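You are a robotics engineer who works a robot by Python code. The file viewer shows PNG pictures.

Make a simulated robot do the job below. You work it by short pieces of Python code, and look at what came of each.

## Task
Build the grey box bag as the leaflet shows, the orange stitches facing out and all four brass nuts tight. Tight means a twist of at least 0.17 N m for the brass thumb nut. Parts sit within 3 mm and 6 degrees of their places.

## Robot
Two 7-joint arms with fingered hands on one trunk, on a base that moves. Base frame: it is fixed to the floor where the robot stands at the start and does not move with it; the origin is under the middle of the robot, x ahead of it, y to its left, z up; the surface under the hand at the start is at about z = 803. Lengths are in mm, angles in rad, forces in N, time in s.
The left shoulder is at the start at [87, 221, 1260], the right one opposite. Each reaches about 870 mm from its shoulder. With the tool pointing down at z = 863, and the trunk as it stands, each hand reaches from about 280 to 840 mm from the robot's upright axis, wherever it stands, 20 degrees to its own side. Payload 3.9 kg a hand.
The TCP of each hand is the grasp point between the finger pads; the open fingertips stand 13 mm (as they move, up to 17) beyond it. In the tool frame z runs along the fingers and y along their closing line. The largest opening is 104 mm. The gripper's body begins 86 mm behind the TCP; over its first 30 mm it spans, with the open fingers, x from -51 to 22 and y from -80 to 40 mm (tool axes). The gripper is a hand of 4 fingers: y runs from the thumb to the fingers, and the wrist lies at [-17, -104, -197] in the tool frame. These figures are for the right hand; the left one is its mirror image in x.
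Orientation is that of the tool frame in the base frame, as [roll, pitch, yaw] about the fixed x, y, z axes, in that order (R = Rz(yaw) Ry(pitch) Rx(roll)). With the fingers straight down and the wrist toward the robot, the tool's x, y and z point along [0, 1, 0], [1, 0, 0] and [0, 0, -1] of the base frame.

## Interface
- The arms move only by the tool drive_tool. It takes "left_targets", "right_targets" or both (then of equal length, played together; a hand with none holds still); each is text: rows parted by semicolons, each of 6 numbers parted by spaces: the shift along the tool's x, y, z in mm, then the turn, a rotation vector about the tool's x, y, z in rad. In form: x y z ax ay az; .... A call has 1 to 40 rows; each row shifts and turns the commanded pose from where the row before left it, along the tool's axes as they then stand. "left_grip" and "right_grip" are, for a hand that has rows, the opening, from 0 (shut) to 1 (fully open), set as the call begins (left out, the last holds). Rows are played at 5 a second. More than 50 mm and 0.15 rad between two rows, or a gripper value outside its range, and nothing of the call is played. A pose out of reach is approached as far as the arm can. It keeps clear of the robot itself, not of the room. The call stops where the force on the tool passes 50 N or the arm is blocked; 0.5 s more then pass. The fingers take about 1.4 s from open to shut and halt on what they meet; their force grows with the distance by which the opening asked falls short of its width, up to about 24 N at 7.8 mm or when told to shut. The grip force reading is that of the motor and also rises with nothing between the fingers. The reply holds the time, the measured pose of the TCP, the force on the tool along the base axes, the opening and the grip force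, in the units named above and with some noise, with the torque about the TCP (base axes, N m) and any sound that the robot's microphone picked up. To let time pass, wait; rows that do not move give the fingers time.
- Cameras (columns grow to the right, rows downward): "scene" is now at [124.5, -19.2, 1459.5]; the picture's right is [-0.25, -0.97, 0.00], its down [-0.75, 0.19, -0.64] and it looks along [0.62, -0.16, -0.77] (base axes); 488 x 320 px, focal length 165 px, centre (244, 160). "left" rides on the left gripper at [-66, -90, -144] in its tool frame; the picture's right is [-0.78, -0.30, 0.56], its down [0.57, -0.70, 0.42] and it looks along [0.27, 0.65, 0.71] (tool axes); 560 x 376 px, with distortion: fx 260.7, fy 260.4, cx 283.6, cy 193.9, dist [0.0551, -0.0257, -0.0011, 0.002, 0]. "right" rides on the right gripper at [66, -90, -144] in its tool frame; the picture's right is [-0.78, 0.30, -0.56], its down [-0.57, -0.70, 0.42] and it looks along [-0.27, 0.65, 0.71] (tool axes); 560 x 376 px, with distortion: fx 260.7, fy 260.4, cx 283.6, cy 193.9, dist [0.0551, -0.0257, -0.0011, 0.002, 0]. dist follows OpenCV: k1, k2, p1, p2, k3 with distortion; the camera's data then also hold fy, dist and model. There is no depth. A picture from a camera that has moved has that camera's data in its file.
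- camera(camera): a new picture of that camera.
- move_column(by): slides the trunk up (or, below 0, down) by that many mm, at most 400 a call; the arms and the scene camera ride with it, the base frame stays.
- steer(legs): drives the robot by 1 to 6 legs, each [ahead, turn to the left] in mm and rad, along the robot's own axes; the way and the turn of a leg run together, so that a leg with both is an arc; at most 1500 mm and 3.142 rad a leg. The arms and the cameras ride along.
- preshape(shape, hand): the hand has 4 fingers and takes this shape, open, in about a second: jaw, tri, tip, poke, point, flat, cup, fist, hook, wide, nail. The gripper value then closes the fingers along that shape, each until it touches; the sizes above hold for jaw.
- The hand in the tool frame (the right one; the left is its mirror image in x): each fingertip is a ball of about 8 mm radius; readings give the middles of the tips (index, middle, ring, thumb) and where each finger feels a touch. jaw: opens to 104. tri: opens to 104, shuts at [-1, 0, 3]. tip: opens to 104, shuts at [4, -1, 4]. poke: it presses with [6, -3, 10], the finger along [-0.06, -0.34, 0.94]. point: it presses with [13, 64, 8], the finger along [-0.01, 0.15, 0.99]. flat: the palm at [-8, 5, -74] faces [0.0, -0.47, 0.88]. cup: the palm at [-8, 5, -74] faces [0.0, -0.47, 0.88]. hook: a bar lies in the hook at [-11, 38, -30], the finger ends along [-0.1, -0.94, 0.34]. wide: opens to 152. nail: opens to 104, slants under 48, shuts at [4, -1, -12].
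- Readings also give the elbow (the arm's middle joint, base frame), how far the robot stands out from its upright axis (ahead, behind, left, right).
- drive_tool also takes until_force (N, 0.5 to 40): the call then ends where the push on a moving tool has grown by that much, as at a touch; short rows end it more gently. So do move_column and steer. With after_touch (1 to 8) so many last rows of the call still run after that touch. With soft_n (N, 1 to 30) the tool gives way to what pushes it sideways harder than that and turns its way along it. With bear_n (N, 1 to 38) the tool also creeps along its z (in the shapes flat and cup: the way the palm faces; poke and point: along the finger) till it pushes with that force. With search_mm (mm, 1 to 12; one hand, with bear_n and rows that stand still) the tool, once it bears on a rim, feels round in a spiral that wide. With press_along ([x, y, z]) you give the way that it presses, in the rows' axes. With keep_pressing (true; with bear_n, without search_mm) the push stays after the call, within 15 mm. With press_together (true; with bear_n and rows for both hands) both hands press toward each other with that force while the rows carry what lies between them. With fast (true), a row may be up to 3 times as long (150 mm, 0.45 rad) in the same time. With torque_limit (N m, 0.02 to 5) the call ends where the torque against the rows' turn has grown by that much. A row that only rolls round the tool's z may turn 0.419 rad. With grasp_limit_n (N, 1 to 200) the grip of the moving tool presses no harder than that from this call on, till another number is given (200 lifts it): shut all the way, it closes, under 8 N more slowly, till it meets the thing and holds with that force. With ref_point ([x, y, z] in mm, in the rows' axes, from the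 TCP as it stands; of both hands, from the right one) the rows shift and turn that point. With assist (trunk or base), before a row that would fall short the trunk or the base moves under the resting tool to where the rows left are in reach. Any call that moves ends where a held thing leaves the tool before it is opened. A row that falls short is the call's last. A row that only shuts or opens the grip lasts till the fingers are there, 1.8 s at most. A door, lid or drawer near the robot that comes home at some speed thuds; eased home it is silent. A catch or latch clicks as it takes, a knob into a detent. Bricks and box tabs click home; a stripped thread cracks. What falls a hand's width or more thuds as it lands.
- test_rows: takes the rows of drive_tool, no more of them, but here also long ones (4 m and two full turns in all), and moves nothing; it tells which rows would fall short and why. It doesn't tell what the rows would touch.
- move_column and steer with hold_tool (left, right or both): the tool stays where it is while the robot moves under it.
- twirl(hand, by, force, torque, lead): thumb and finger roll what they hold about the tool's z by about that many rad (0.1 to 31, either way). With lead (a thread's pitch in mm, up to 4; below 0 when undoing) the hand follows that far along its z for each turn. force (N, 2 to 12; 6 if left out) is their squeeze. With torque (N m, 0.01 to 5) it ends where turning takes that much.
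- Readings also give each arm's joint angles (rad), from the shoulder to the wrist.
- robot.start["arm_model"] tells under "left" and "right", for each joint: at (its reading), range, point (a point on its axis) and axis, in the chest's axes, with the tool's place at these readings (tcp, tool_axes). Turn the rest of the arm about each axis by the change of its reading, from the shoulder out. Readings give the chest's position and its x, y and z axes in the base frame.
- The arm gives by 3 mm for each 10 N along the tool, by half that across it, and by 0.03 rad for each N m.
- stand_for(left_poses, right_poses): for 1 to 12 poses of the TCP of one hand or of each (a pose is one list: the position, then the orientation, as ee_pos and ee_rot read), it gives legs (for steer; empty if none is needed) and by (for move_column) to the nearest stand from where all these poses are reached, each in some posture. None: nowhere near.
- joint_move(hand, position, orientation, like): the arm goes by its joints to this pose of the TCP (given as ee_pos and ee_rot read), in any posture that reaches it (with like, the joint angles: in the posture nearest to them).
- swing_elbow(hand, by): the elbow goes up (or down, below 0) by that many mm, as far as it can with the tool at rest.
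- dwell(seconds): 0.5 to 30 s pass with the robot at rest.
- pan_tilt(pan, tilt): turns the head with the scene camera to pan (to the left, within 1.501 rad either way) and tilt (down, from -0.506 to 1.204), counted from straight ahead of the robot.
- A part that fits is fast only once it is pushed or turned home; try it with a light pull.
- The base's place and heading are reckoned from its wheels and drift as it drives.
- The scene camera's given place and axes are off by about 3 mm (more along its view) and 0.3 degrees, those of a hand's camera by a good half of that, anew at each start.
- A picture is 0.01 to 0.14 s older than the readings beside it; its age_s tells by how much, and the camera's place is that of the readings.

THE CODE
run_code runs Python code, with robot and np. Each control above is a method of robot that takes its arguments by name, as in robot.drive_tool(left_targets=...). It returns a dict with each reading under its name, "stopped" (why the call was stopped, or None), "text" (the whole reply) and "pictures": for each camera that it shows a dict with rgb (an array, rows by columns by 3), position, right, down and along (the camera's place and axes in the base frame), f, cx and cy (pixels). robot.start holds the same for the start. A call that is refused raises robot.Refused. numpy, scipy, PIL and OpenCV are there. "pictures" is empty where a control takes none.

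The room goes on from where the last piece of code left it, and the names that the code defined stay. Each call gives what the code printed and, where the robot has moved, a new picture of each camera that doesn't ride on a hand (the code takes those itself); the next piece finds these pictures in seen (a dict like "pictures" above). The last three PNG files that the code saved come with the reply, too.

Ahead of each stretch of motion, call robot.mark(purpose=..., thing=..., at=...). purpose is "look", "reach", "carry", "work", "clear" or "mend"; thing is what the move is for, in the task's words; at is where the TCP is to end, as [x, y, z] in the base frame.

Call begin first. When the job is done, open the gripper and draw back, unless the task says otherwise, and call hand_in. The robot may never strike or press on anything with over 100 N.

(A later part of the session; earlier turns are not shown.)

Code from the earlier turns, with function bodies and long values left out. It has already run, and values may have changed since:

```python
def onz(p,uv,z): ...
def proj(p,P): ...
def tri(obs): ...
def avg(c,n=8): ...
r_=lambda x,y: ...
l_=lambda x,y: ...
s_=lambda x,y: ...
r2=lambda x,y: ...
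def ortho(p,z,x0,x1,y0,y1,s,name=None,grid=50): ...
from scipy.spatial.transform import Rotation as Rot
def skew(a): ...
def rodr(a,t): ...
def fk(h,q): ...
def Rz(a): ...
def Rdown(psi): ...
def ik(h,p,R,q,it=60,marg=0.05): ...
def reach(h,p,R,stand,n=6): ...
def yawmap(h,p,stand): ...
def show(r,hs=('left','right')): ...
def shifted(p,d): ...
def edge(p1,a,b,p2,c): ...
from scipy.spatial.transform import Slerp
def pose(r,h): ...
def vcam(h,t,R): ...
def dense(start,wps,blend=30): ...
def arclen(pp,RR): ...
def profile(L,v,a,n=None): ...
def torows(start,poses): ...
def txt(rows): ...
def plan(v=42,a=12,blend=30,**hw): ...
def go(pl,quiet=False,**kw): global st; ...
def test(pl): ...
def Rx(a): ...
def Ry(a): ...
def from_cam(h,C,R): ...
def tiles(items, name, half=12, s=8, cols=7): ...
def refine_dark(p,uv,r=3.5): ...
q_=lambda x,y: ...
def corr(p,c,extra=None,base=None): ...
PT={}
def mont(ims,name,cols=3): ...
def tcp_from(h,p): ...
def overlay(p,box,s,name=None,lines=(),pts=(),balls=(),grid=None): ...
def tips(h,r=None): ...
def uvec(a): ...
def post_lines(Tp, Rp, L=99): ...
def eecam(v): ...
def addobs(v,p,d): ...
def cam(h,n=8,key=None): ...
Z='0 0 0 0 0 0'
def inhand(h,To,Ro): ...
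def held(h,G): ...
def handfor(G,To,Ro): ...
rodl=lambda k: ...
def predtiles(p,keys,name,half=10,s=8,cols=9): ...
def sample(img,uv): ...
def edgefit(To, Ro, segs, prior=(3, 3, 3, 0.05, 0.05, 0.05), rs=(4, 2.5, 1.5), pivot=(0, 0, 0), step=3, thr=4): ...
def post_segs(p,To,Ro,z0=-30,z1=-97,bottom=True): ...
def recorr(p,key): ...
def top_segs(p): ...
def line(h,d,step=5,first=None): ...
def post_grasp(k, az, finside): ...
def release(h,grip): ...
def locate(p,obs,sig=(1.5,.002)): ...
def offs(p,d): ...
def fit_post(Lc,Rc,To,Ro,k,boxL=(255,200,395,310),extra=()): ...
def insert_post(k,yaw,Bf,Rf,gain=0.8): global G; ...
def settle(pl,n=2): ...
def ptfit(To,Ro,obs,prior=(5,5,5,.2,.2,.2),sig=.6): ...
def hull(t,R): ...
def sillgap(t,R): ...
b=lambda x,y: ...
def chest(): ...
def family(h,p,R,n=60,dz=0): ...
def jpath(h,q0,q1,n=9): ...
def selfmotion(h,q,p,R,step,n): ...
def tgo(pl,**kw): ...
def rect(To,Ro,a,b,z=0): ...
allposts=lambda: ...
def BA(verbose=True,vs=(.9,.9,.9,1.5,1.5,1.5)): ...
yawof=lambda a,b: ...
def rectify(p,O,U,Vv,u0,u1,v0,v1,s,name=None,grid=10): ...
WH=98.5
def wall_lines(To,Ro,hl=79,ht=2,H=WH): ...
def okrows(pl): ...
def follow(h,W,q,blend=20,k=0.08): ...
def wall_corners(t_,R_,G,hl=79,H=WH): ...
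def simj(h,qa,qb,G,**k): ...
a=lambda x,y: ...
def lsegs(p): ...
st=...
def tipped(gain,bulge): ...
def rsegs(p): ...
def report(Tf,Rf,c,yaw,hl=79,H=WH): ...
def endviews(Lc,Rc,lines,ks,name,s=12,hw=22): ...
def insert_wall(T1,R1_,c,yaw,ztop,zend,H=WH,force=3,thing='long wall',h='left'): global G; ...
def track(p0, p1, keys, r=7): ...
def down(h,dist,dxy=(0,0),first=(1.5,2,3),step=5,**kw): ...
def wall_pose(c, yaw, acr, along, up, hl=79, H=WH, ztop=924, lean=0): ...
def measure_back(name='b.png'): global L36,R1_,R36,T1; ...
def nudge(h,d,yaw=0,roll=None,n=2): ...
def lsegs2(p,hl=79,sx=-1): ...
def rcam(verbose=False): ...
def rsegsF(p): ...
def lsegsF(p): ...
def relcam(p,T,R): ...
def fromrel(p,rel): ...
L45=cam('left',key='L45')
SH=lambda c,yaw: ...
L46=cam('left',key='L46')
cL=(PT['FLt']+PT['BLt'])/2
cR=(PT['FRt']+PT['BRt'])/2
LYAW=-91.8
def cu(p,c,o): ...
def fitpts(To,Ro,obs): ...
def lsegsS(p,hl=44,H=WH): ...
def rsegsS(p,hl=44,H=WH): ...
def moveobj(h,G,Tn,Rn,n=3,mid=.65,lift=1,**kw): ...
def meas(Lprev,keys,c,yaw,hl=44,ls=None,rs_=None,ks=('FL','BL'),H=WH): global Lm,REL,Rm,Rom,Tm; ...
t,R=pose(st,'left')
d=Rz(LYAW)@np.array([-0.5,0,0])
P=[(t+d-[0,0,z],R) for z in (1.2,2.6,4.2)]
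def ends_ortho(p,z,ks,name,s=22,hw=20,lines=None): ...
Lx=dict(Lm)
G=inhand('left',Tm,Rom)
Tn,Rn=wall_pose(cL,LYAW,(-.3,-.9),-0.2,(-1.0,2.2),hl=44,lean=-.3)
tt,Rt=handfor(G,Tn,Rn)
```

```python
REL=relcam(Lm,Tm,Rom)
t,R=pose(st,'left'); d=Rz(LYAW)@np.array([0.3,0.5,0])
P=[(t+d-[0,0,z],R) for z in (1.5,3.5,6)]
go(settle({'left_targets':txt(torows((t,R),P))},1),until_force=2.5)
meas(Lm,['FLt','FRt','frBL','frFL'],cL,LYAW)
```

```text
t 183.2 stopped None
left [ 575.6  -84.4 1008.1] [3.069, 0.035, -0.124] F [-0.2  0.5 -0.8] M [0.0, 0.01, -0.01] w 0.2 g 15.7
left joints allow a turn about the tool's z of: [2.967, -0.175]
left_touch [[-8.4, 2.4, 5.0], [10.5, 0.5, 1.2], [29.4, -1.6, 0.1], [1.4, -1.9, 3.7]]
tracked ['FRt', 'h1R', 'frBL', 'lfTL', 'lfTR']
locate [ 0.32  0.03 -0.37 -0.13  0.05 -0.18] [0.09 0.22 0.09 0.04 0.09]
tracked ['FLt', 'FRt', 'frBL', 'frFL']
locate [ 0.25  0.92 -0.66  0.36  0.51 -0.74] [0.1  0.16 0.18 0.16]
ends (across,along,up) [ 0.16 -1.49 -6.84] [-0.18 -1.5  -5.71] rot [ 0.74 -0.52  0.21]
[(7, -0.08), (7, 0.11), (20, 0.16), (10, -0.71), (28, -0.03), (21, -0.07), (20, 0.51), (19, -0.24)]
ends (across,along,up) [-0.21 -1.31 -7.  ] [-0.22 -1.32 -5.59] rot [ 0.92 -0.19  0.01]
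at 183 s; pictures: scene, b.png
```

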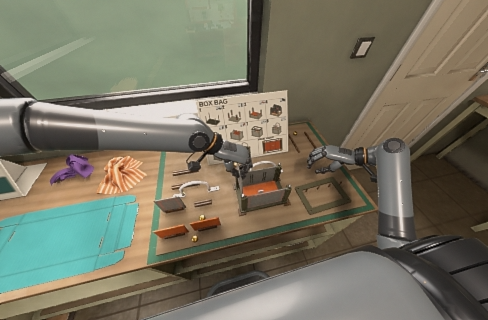

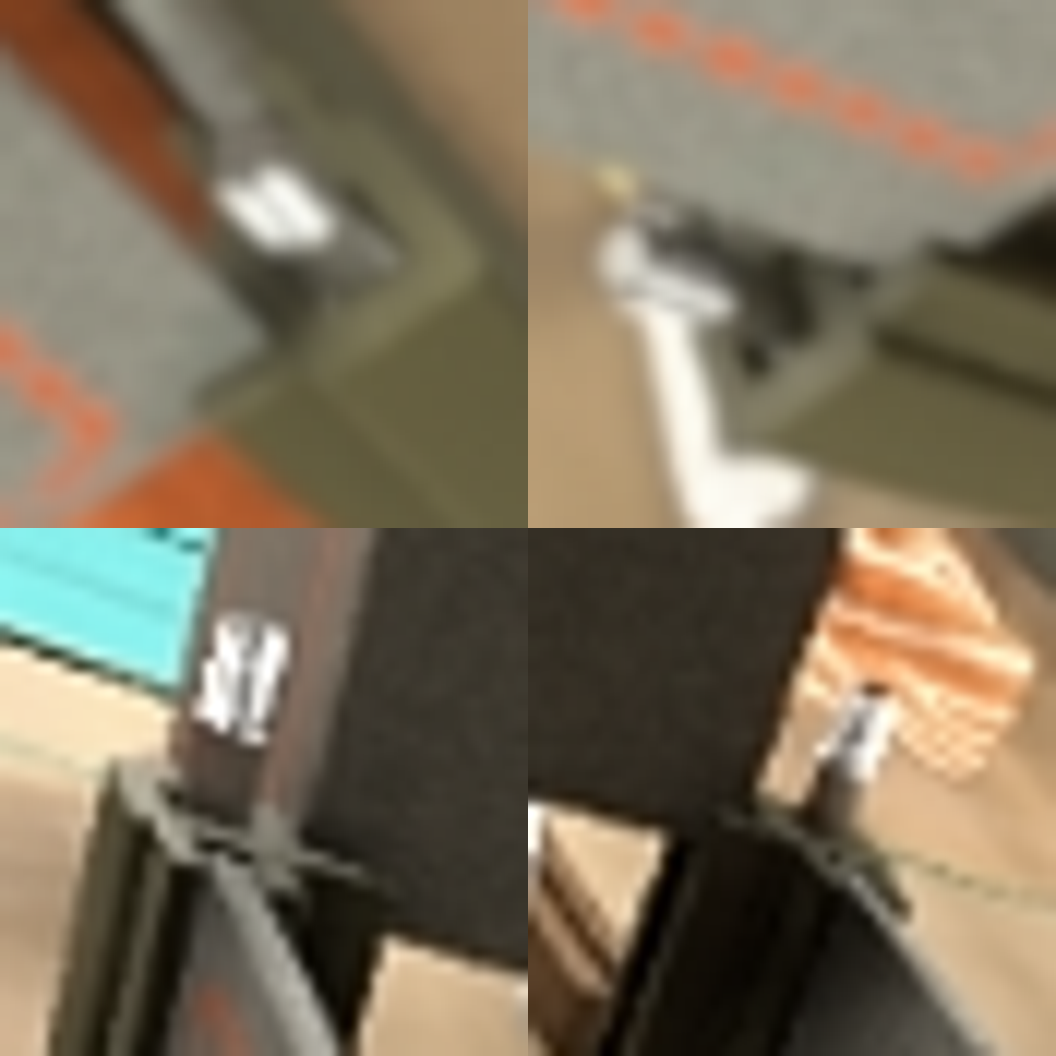

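```python
G=inhand('left',Tm,Rom)
def slide_in(h,G,c,yaw,ztop_end,over=3,force=3,n0=4,step=5):
    t,R=pose(st,h); tt,Rt=handfor(G,np.r_[c[:2],ztop_end-over],Rz(yaw))
    n=int(np.ceil((t[2]-tt[2])/step)); sl=Slerp([0,1],Rot.from_matrix([R,Rt])); P=[]
    for i in range(1,n+1):
        a=min(1,i/n0); P.append((np.r_[t[:2]+(tt-t)[:2]*a,t[2]+(tt[2]-t[2])*i/n],sl(a).as_matrix()))
    print('to',tt)
    return tgo({h+'_targets':txt(torows((t,R),P))},until_force=force)
slide_in('left',G,cL,LYAW,824.5+WH)
L50=cam('left',key='L50'); R50=rcam()
ln=wall_lines(np.r_[cL[:2],824.5+WH],Rz(LYAW),hl=44)
overlay(R50,(60,20,300,260),4,'a.png',lines=ln)
overlay(L50,(0,0,560,376),2.5,'b.png',lines=ln)
```

```text
to [578.34 -85.   912.06]
t 188.0 stopped stopped in row 20 (left hand): the force on the tool changed by as much as was asked; the commanded pose now lies on the row's line, as far along as the tool got
left [578.9 -84.3 914.4] [3.07, 0.041, -0.126] F [ 0.  -0.9  0.9] M [0.02, -0.01, -0.03] w 0.2 g 16.1
left joints allow a turn about the tool's z of: [2.793, 0.0]
stopped in row 20 (left hand): the force on the tool changed by as much as was asked; the commanded pose now lies on the row's line, as far along as the tool got
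left_touch [[-7.7, 2.1, 5.0], [11.1, 1.6, 1.3], [29.4, -0.5, 0.2], [-0.1, -1.7, 4.3]]
tracked ['FLt', 'frBL', 'lfTL', 'lfTR']
locate [ 0.25  0.05 -0.45 -0.02  0.18 -0.41] [0.29 0.21 0.14 0.08]
at 188 s; pictures: scene, a.png, b.png
```

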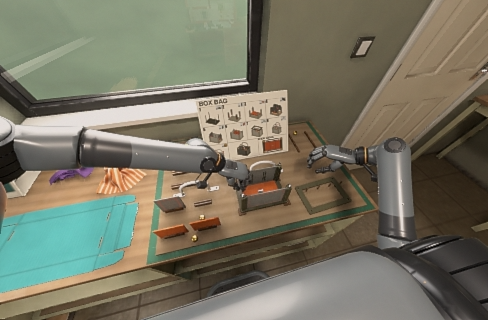

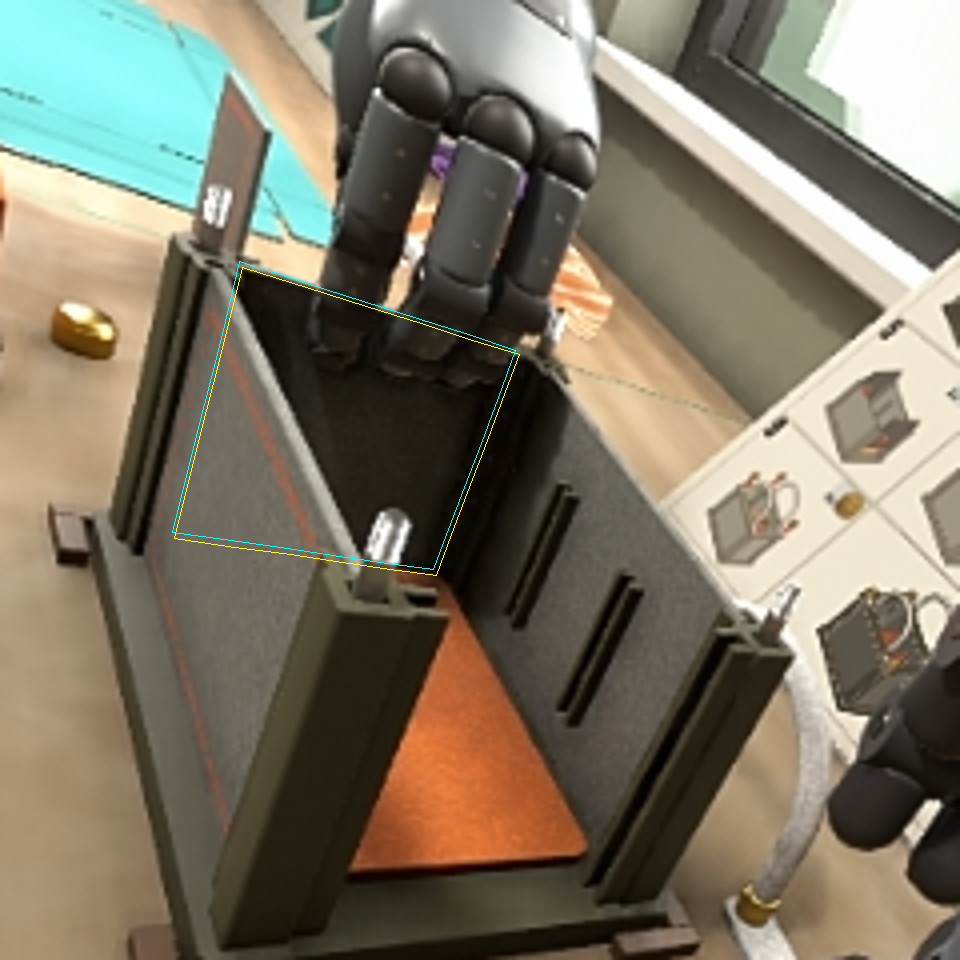

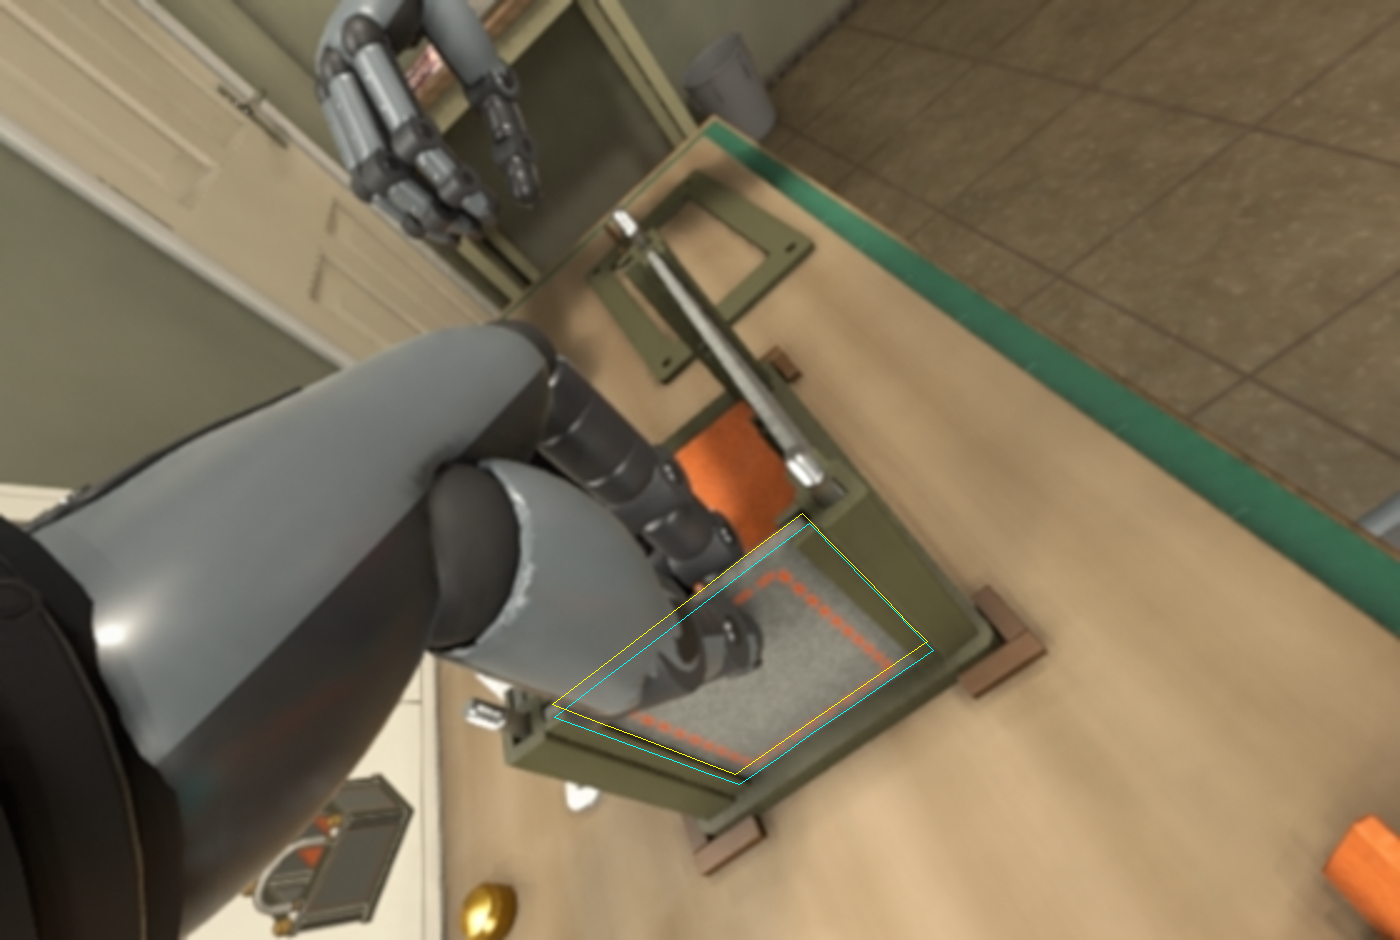

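```python
a=onz(L45,np.array([392,905])/2.5,911.3); b=onz(L46,np.array([195.75,307]),911.3); print(a,b)
a=np.ravel(a); b=np.ravel(b)
T=(a+b)/2+[2,0,0]; yaw=np.degrees(np.arctan2(-(a-b)[0],(a-b)[1])); print(T,yaw,np.linalg.norm(a-b))
segs=[(L45,[-2,-20,0],[-2,42,0]),(L45,[2,-20,0],[2,42,0]),(L45,[-2,44,-3],[-2,44,-80]),(L46,[-2,-42,0],[-2,-5,0]),(L46,[2,-42,0],[2,-5,0]),(L46,[2,-44,-3],[2,-44,-85]),(R50,[2,-42,0],[2,42,0]),(R50,[-2,44,-3],[-2,44,-60]),(R50,[2,-44,-3],[2,-44,-50])]
S2T,S2R,x,res=edgefit(T,Rz(yaw),segs,prior=(3,3,1,.005,.02,.05)); print(S2T,Rot.from_matrix(S2R).as_euler('xyz',degrees=True),res)
ln=wall_lines(S2T,S2R,hl=44)
mont([overlay(L45,(140,280,320,376),5,lines=ln),overlay(R50,(20,10,200,130),5,lines=ln)],'a.png',1)
overlay(R50,(10,10,130,130),9,'b.png')
sc=avg('scene',12); overlay(sc,(140,170,260,260),10,'c.png',lines=ln)
```

```text
[605.15 230.25 911.3 ] [604.13 140.76 911.3 ]
[606.64 185.5  911.3 ] -0.657679734718591 89.49587697853242
[605.72 185.69 911.92] [-0.23  0.21 -0.64] [(21, 0.25), (18, 0.44), (21, -0.03), (13, -0.66), (14, -0.12), (23, 0.01), (4, 1.16), (5, 1.31), (8, 0.0)]
at 188 s; pictures: a.png, b.png, c.png
```

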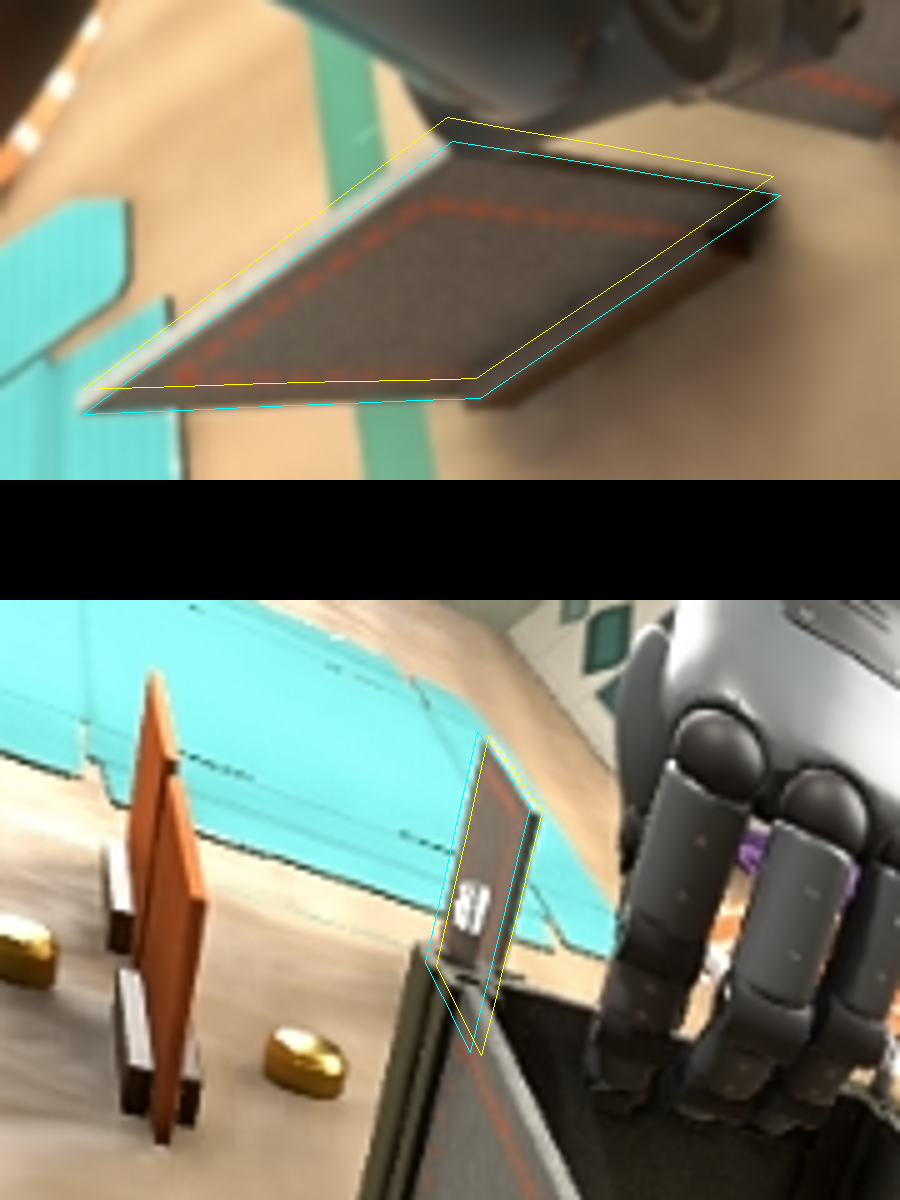

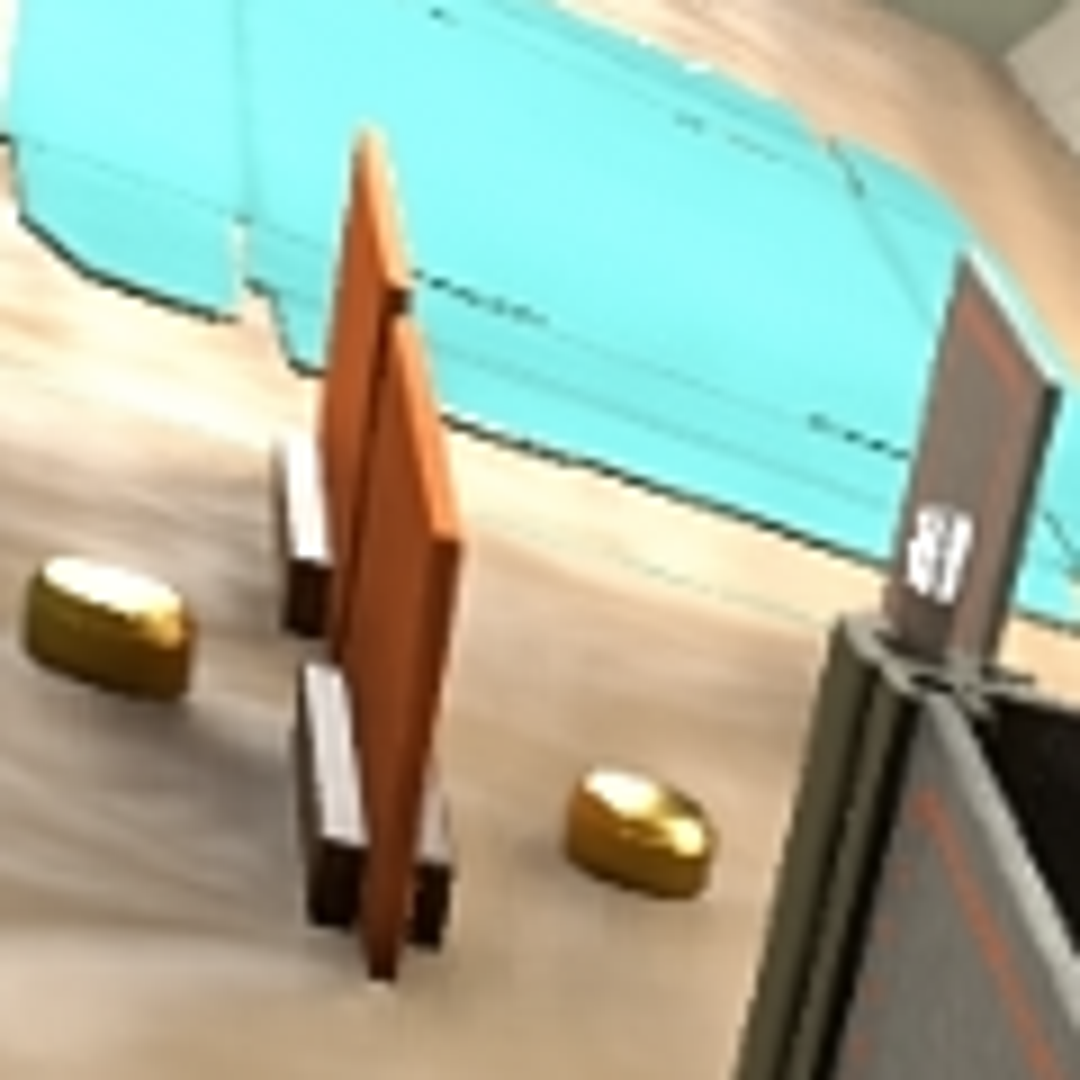

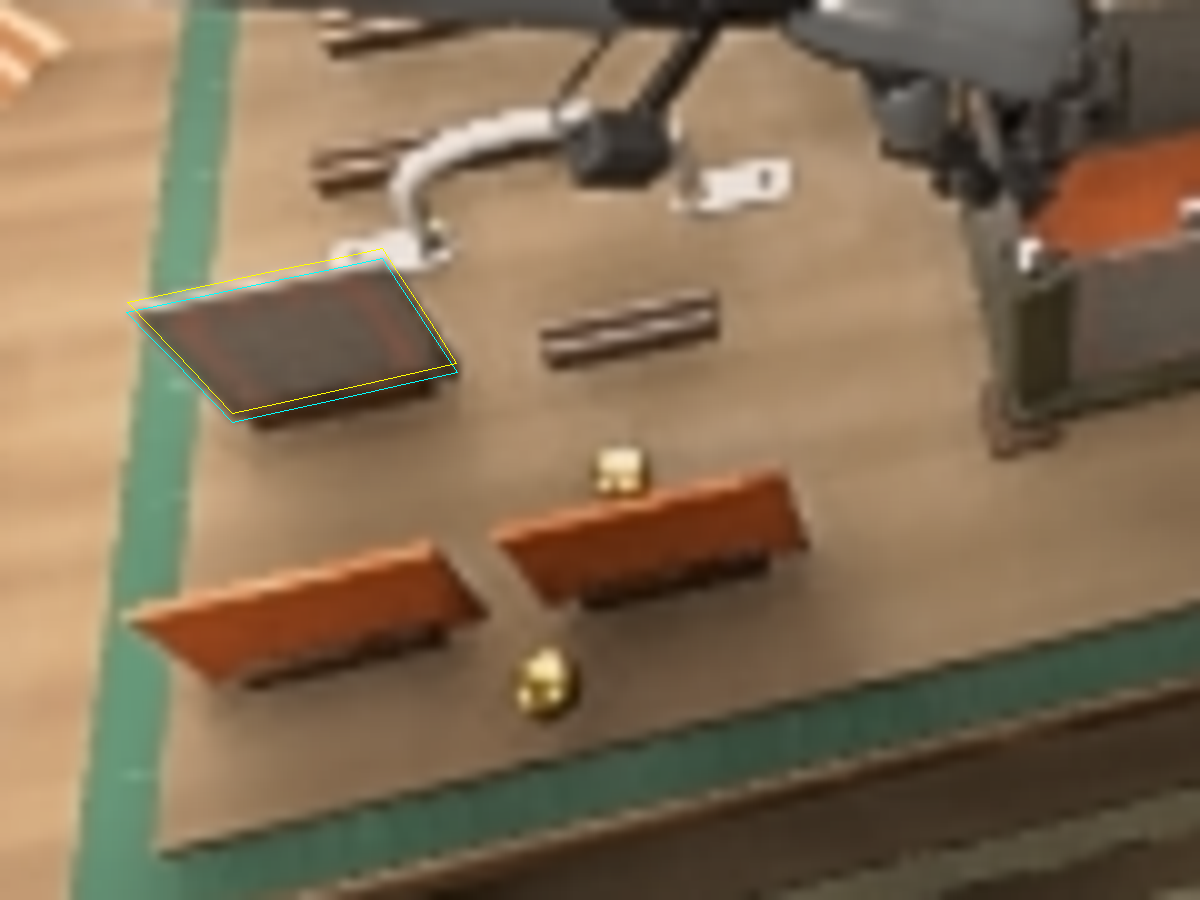

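```python
DV={}
for k,us,ur in [('D1R',(217.8,217.2),(10+447/9,10+541/9)),('D1L',(189.7,223.7),(10+400/9,10+318/9)),('D2R',(183.2,224.3),(10+398/9,10+288/9)),('D2L',(152.8,231.7),(10+367/9,10+128/9))]:
    try: DV[k]=tri([(sc,us),(R50,ur)])
    except Exception as e: print(e)
print(DV)
print(onz(R50,np.array([10+382/9,10+980/9]),813))
t,R=pose(st,'left')
S2c=np.array([606,185.7,911.5]); S2yaw=-0.7
Rg=Rdown(S2yaw-180-3)
tg=S2c+Rz(S2yaw-180)@[0,-7,-9]; print(tg)
pl=settle(plan(left=[(t+[0,0,65],R),(np.array([592,60,1000.]),Rdown(-140)),(tg+[0,0,72],Rg),(tg+[0,0,32],Rg)],blend=25),2)
print(len(pl['left_targets'].split(';')),robot.test_rows(**pl)['text'])
pl2=plan(left=[(t+[0,0,65],R),(np.array([592,60,1000.]),Rdown(-140)),(tg+[0,0,72],Rg),(tg,Rg),(tg+[0,0,100],Rg),(np.array([590,0,1050.]),Rdown(-140)),(np.array([575,-262,1050.]),Rdown(-98)),(np.array([575,-262,912.]),Rdown(-98))],v=48,a=30,blend=10)
rows=pl2['left_targets'].split(';'); print(len(rows))
```

```text
{'D1R': (array([500.75,  15.99, 885.24]), array([0.1, 0.1])), 'D1L': (array([502.37, 111.71, 886.99]), array([0.8, 0.8])), 'D2R': (array([504.98, 133.25, 886.15]), array([0.2, 0.2])), 'D2L': (array([506.63, 230.96, 886.56]), array([1.2, 1.2]))}
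[500.68  12.89 813.  ]
[606.09 192.7  902.5 ]
19 every row is in reach
left fingertips at the last pose, as now bent (base frame): [[599.0, 200.0, 929.0], [598.0, 182.0, 931.0], [598.0, 163.0, 934.0], [613.0, 192.0, 931.0]]
30
at 188 s; pictures: scene
```

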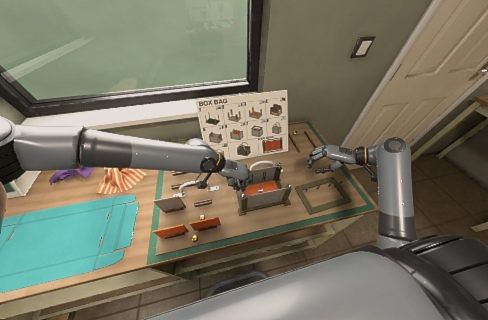

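```python
W=[(t+[0,0,65],R),(np.array([592,60,1000.]),Rdown(-140)),(tg+[0,0,72],Rg),(tg,Rg),(tg+[0,0,100],Rg),(np.array([590,0,1055.]),Rdown(-140)),(np.array([573,-262,1050.]),Rdown(-100)),(np.array([573,-262,912.]),Rdown(-100))]
print(robot.test_rows(left_targets=txt(torows((t,R),W)))['text'])
print(pose(st,'right'))
```

```text
every row is in reach
left fingertips at the last pose, as now bent (base frame): [[564.0, -267.0, 905.0], [582.0, -271.0, 907.0], [601.0, -272.0, 910.0], [574.0, -254.0, 907.0]]
(array([ 573.8, -378.9,  947.3]), array([[-0.73,  0.66,  0.18],
       [ 0.66,  0.62,  0.42],
       [ 0.17,  0.42, -0.89]]))
at 188 s; pictures: scene
```

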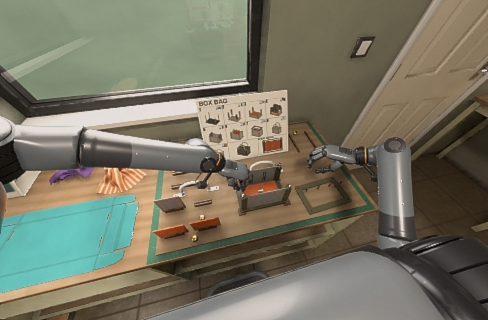

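```python
robot.mark(purpose='clear',thing='short wall',at=[579,-84,979])
release('left',0.25)
t,R=pose(st,'left')
robot.mark(purpose='reach',thing='second short wall',at=tg.tolist())
pl=settle(plan(left=[(t+[0,0,65],R),(np.array([592,60,1000.]),Rdown(-140)),(tg+[0,0,72],Rg),(tg+[0,0,30],Rg)],blend=25),3)
tgo(pl)
L51=cam('left',key='L51'); R51=rcam()
ln=SH(S2c,S2yaw)
dl=[np.array([DV['D1R'][0],DV['D1L'][0]]),np.array([DV['D2R'][0],DV['D2L'][0]])]
overlay(L51,(0,0,560,376),2.5,'a.png',lines=ln+dl)
overlay(R51,(0,0,280,200),5,'b.png',lines=ln+wall_lines(np.r_[cL[:2],824.5+WH],Rz(LYAW),hl=44))
```

```text
t 193.8 stopped None
left [607.9 193.9 931. ] [3.138, -0.002, -1.633] F [-0.5  0.8  0.8] M [-0.02, 0.0, -0.02] w 26.7 g 0.1
left joints allow a turn about the tool's z of: [1.047, -2.094]
left_mean force [0.09, -0.06, -0.27]
tracked ['FLt', 'frBL', 'lfTL', 'lfTR']
locate [ 0.3   0.09 -0.35 -0.08  0.16 -0.28] [0.26 0.15 0.05 0.07]
at 194 s; pictures: scene, a.png, b.png
```

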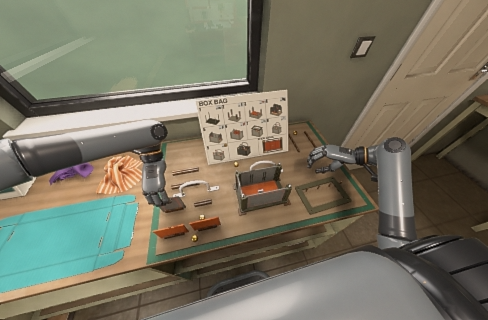

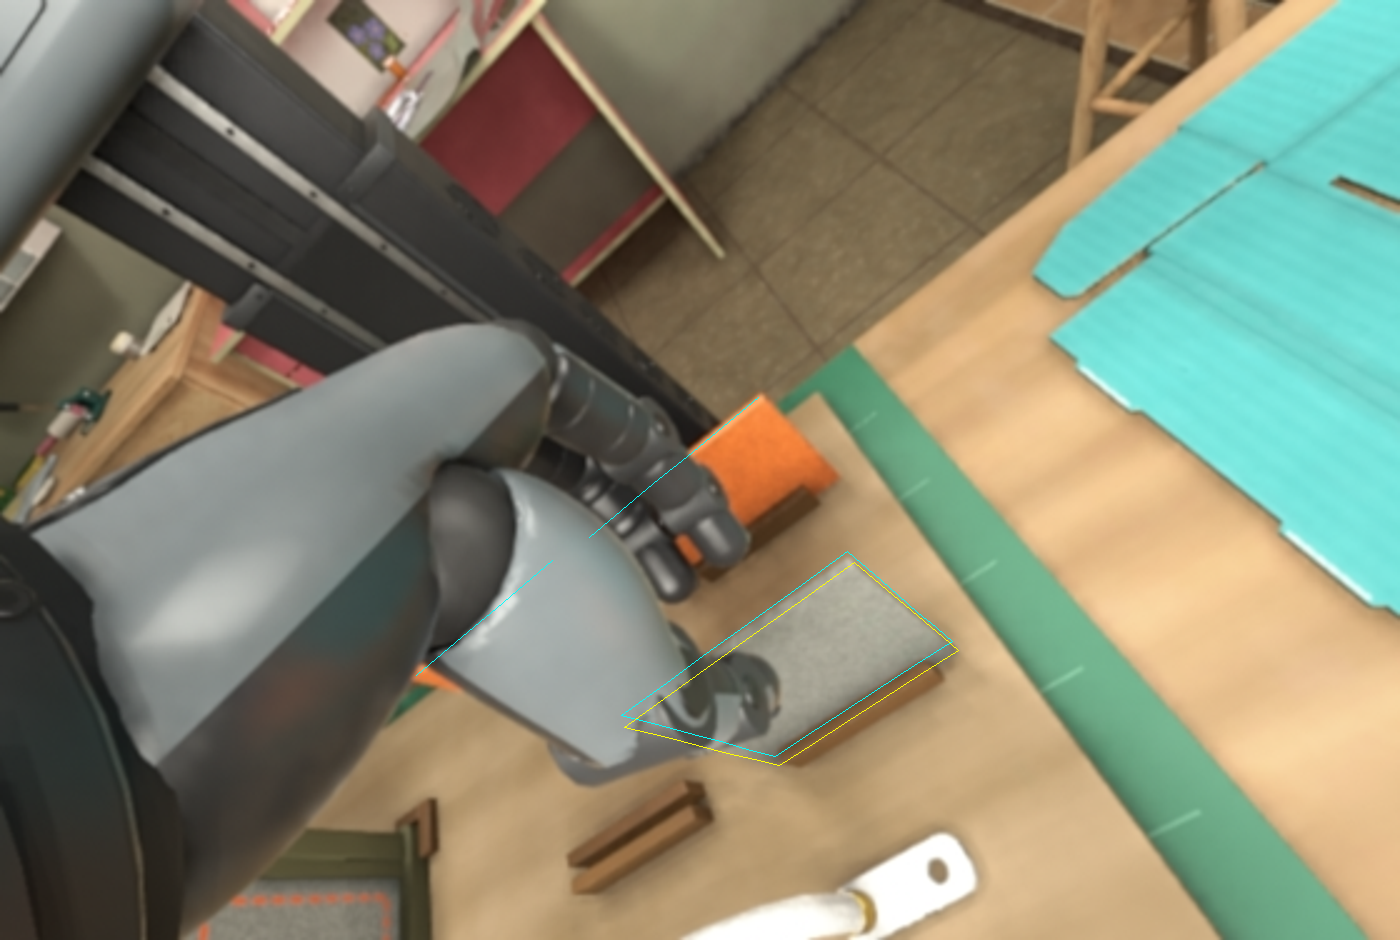

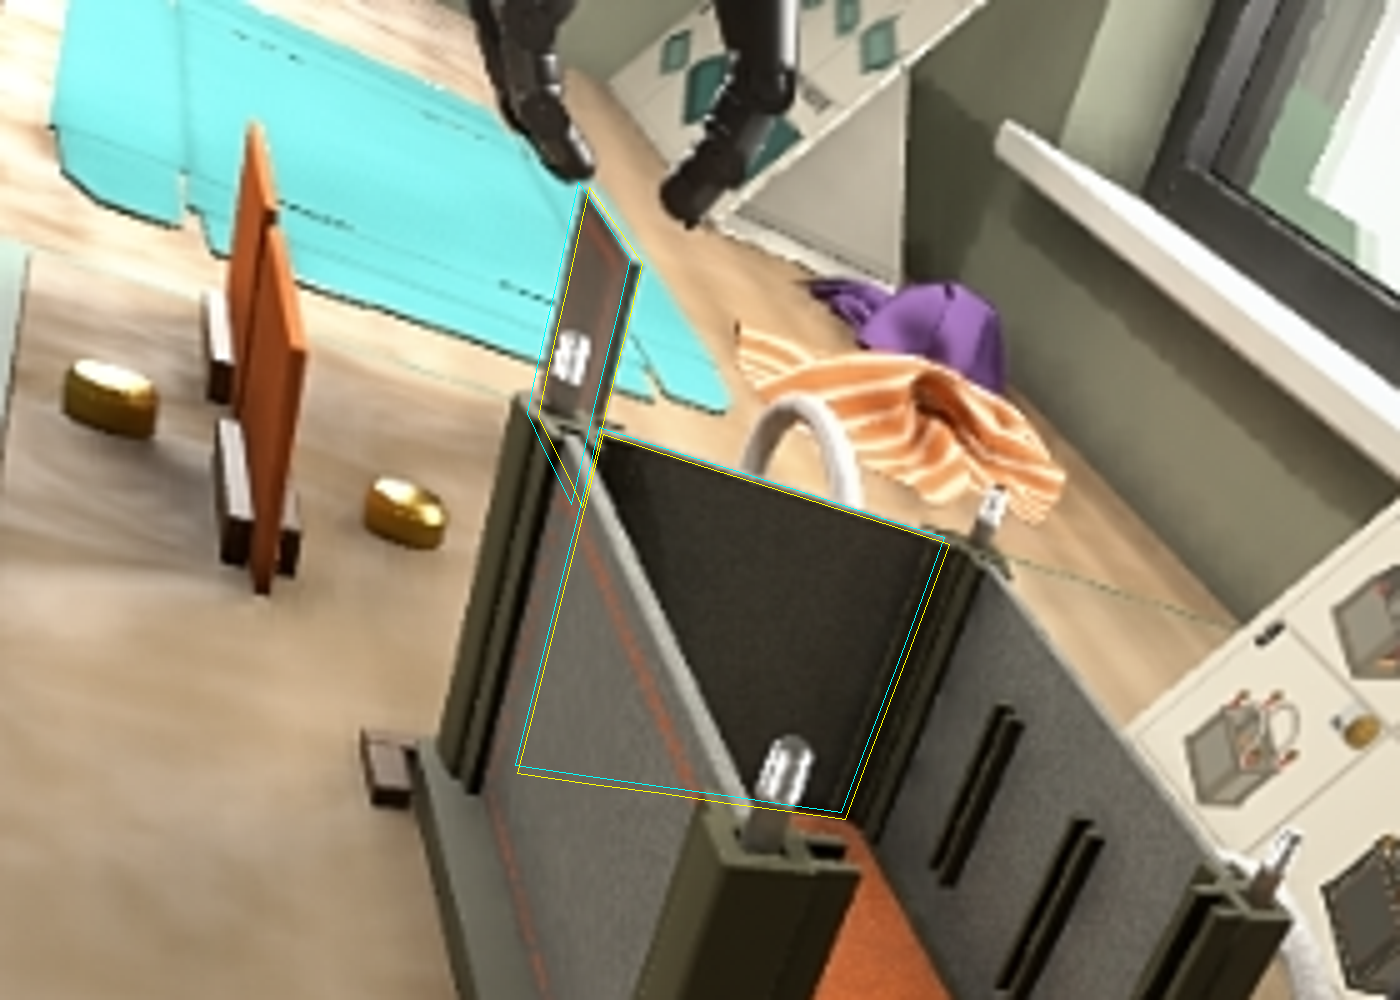

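```python
tg=S2c+Rz(S2yaw-180)@[-0.5,-7,-9]
tgo(settle(plan(left=[(tg+[0,0,.5],Rg)],v=14,a=6),1),until_force=4)
go({'left_targets':Z},left_grip=0,grasp_limit_n=16)
t,R=pose(st,'left')
G=inhand('left',S2c,Rz(S2yaw-180+3)); print(G[0])
RYAW=-92.05
th,Rh=handfor(G,np.r_[cR[:2],924+14+WH],Rz(RYAW))
robot.mark(purpose='carry',thing='second short wall',at=(th-[0,0,113]).tolist())
tgo({'left_targets':txt(torows((t,R),[(t+[0,0,d],R) for d in (3,8,16,28)]))},quiet=True)
pl=settle(plan(left=[(t+[0,0,100],R),(np.array([588,40,1058.]),Rdown(-145)),(np.array([577,-130,1060.]),Rz(-8)@Rh),(th+[0,0,30],Rh),(th,Rh)],blend=30),3)
tgo(pl)
L52=cam('left',key='L52'); R52=rcam()
To,Ro=held('left',G); ln=wall_lines(To,Ro,hl=44)
report(To,Ro,cR,RYAW,hl=44)
overlay(L52,(0,0,560,376),2.5,'a.png',lines=ln+[(l,(255,0,255)) for l in allposts()])
overlay(R52,(60,0,400,260),4,'b.png',lines=ln+[(l,(255,0,255)) for l in allposts()])
```

```text
t 195.3 stopped None
left [606.4 192.  903.8] [3.138, 0.008, -1.642] F [-0.5  0.4 -0.5] M [-0.01, 0.04, -0.02] w 26.7 g 0.0
left joints allow a turn about the tool's z of: [1.222, -1.92]
t 197.2 stopped None
left [606.3 192.1 903.8] [3.138, 0.006, -1.644] F [-0.8 -0.6 -1.1] M [-0.02, 0.01, -0.07] w 1.7 g 15.8
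left joints allow a turn about the tool's z of: [1.222, -1.92]
left_mean force [0.11, 0.22, 0.11]
left_touch [[-7.9, 1.0, 2.7], [11.6, 0.2, 3.7], [30.1, -0.5, 0.9], [0.9, -3.2, 1.8]]
[ 6.36 -0.14 -7.74]
t 202.7 stopped None
left [ 576.8 -260.6 1031.4] [3.136, 0.004, -0.148] F [ 0.1 -0.1 -0.8] M [-0.02, -0.01, -0.03] w 1.6 g 15.6
left joints allow a turn about the tool's z of: [0.873, -0.349]
left_mean force [0.16, -0.09, -0.46]
left_touch [[-7.8, 1.9, 2.6], [9.4, -1.8, 2.7], [28.6, -2.9, 0.4], [1.2, -2.9, 1.9]]
tracked ['frBL', 'lfTR']
locate [ 0.15 -0.15 -0.27 -0.09  0.21 -0.07] [0.06 0.11]
ends (across,along,up) [-0.16  2.07 16.54] [-0.26  2.07 16.69] rot [ 0.1  -0.13  0.06]
at 203 s; pictures: scene, a.png, b.png
```

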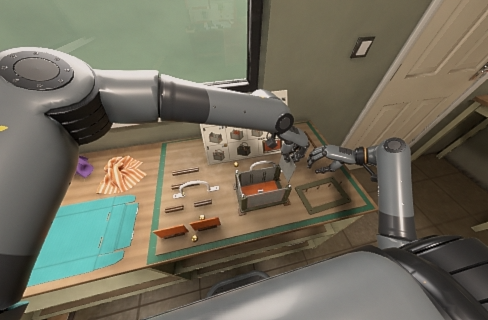

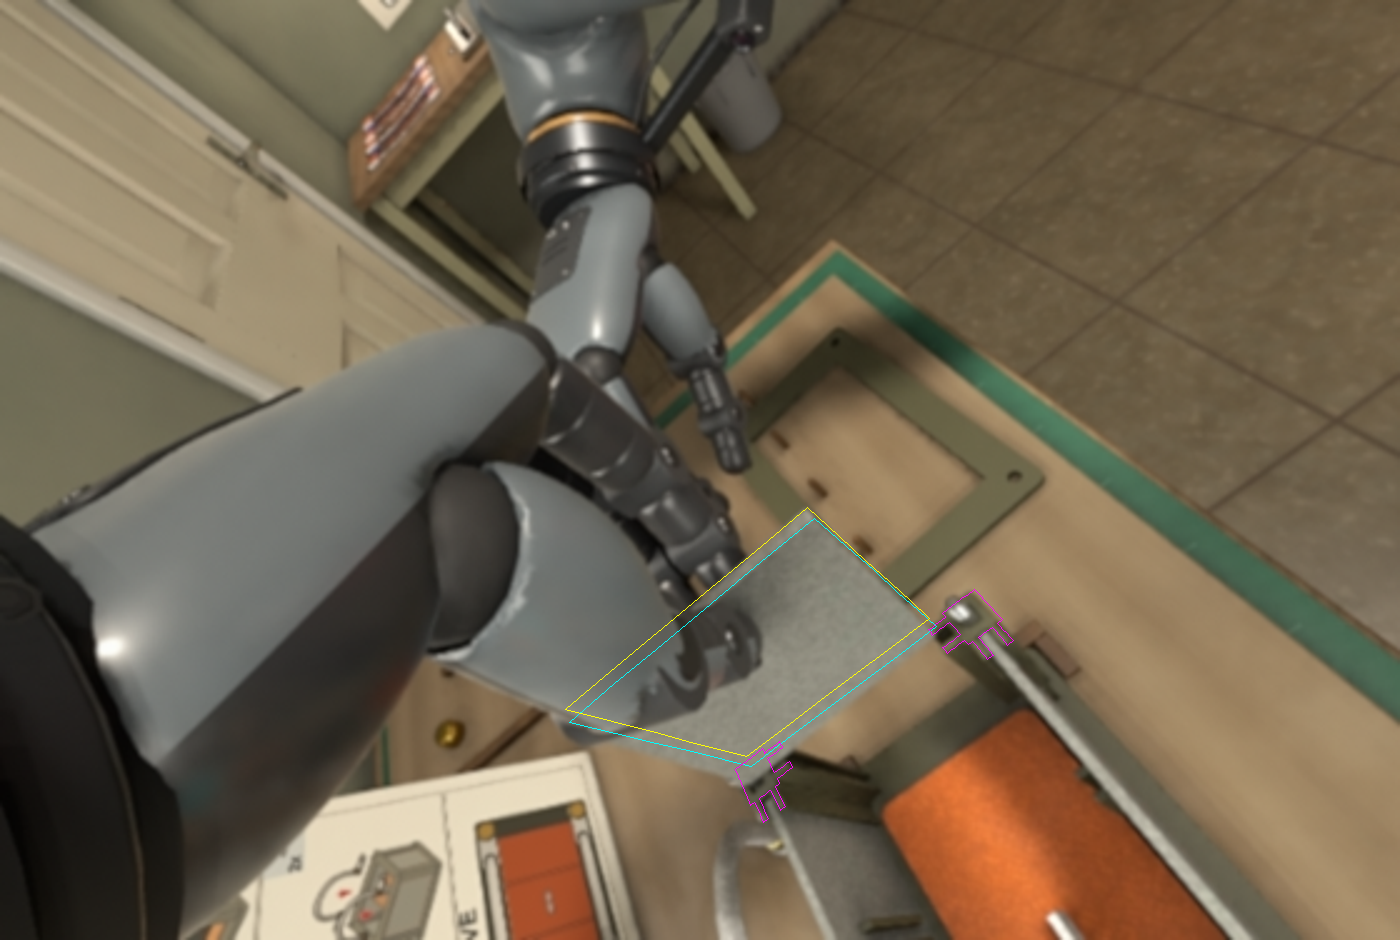

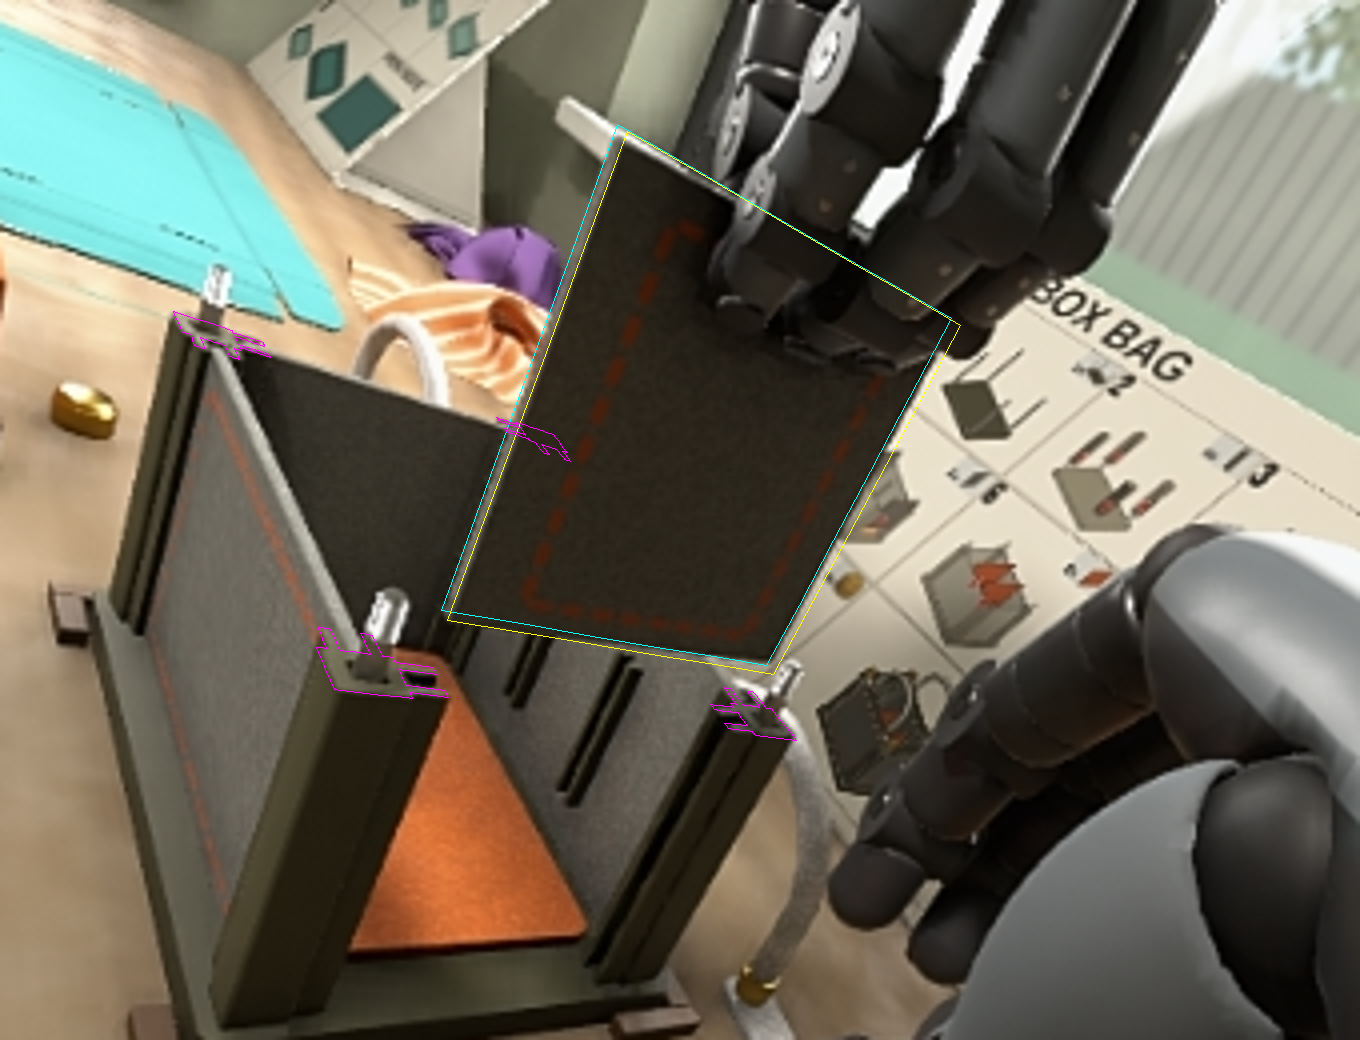

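```python
predtiles(L52,['FRt','BRt','frFL','frFR'],'a.png',half=10,s=8,cols=6)
T1,R1,x,res=edgefit(To,Ro,lsegsS(L52)+rsegsS(R52),rs=(6,4,2.5,1.5),prior=(4,4,3,.05,.08,.1)); print(res); report(T1,R1,cR,RYAW,hl=44)
ln=wall_lines(T1,R1,hl=44)
mont([overlay(L52,(210,190,430,340),5,lines=ln+[(l,(255,0,255)) for l in allposts()])],'b.png',1)
overlay(R52,(120,20,320,200),6,'c.png',lines=ln+[(l,(255,0,255)) for l in allposts()])
```

```text
[(7, -0.2), (7, 0.22), (20, 0.13), (19, -0.27), (27, -0.08), (23, -0.1), (28, -0.03)]
ends (across,along,up) [-1.54  4.68 15.08] [-5.8   4.55 17.23] rot [1.4  1.39 2.81]
at 203 s; pictures: a.png, b.png, c.png
```

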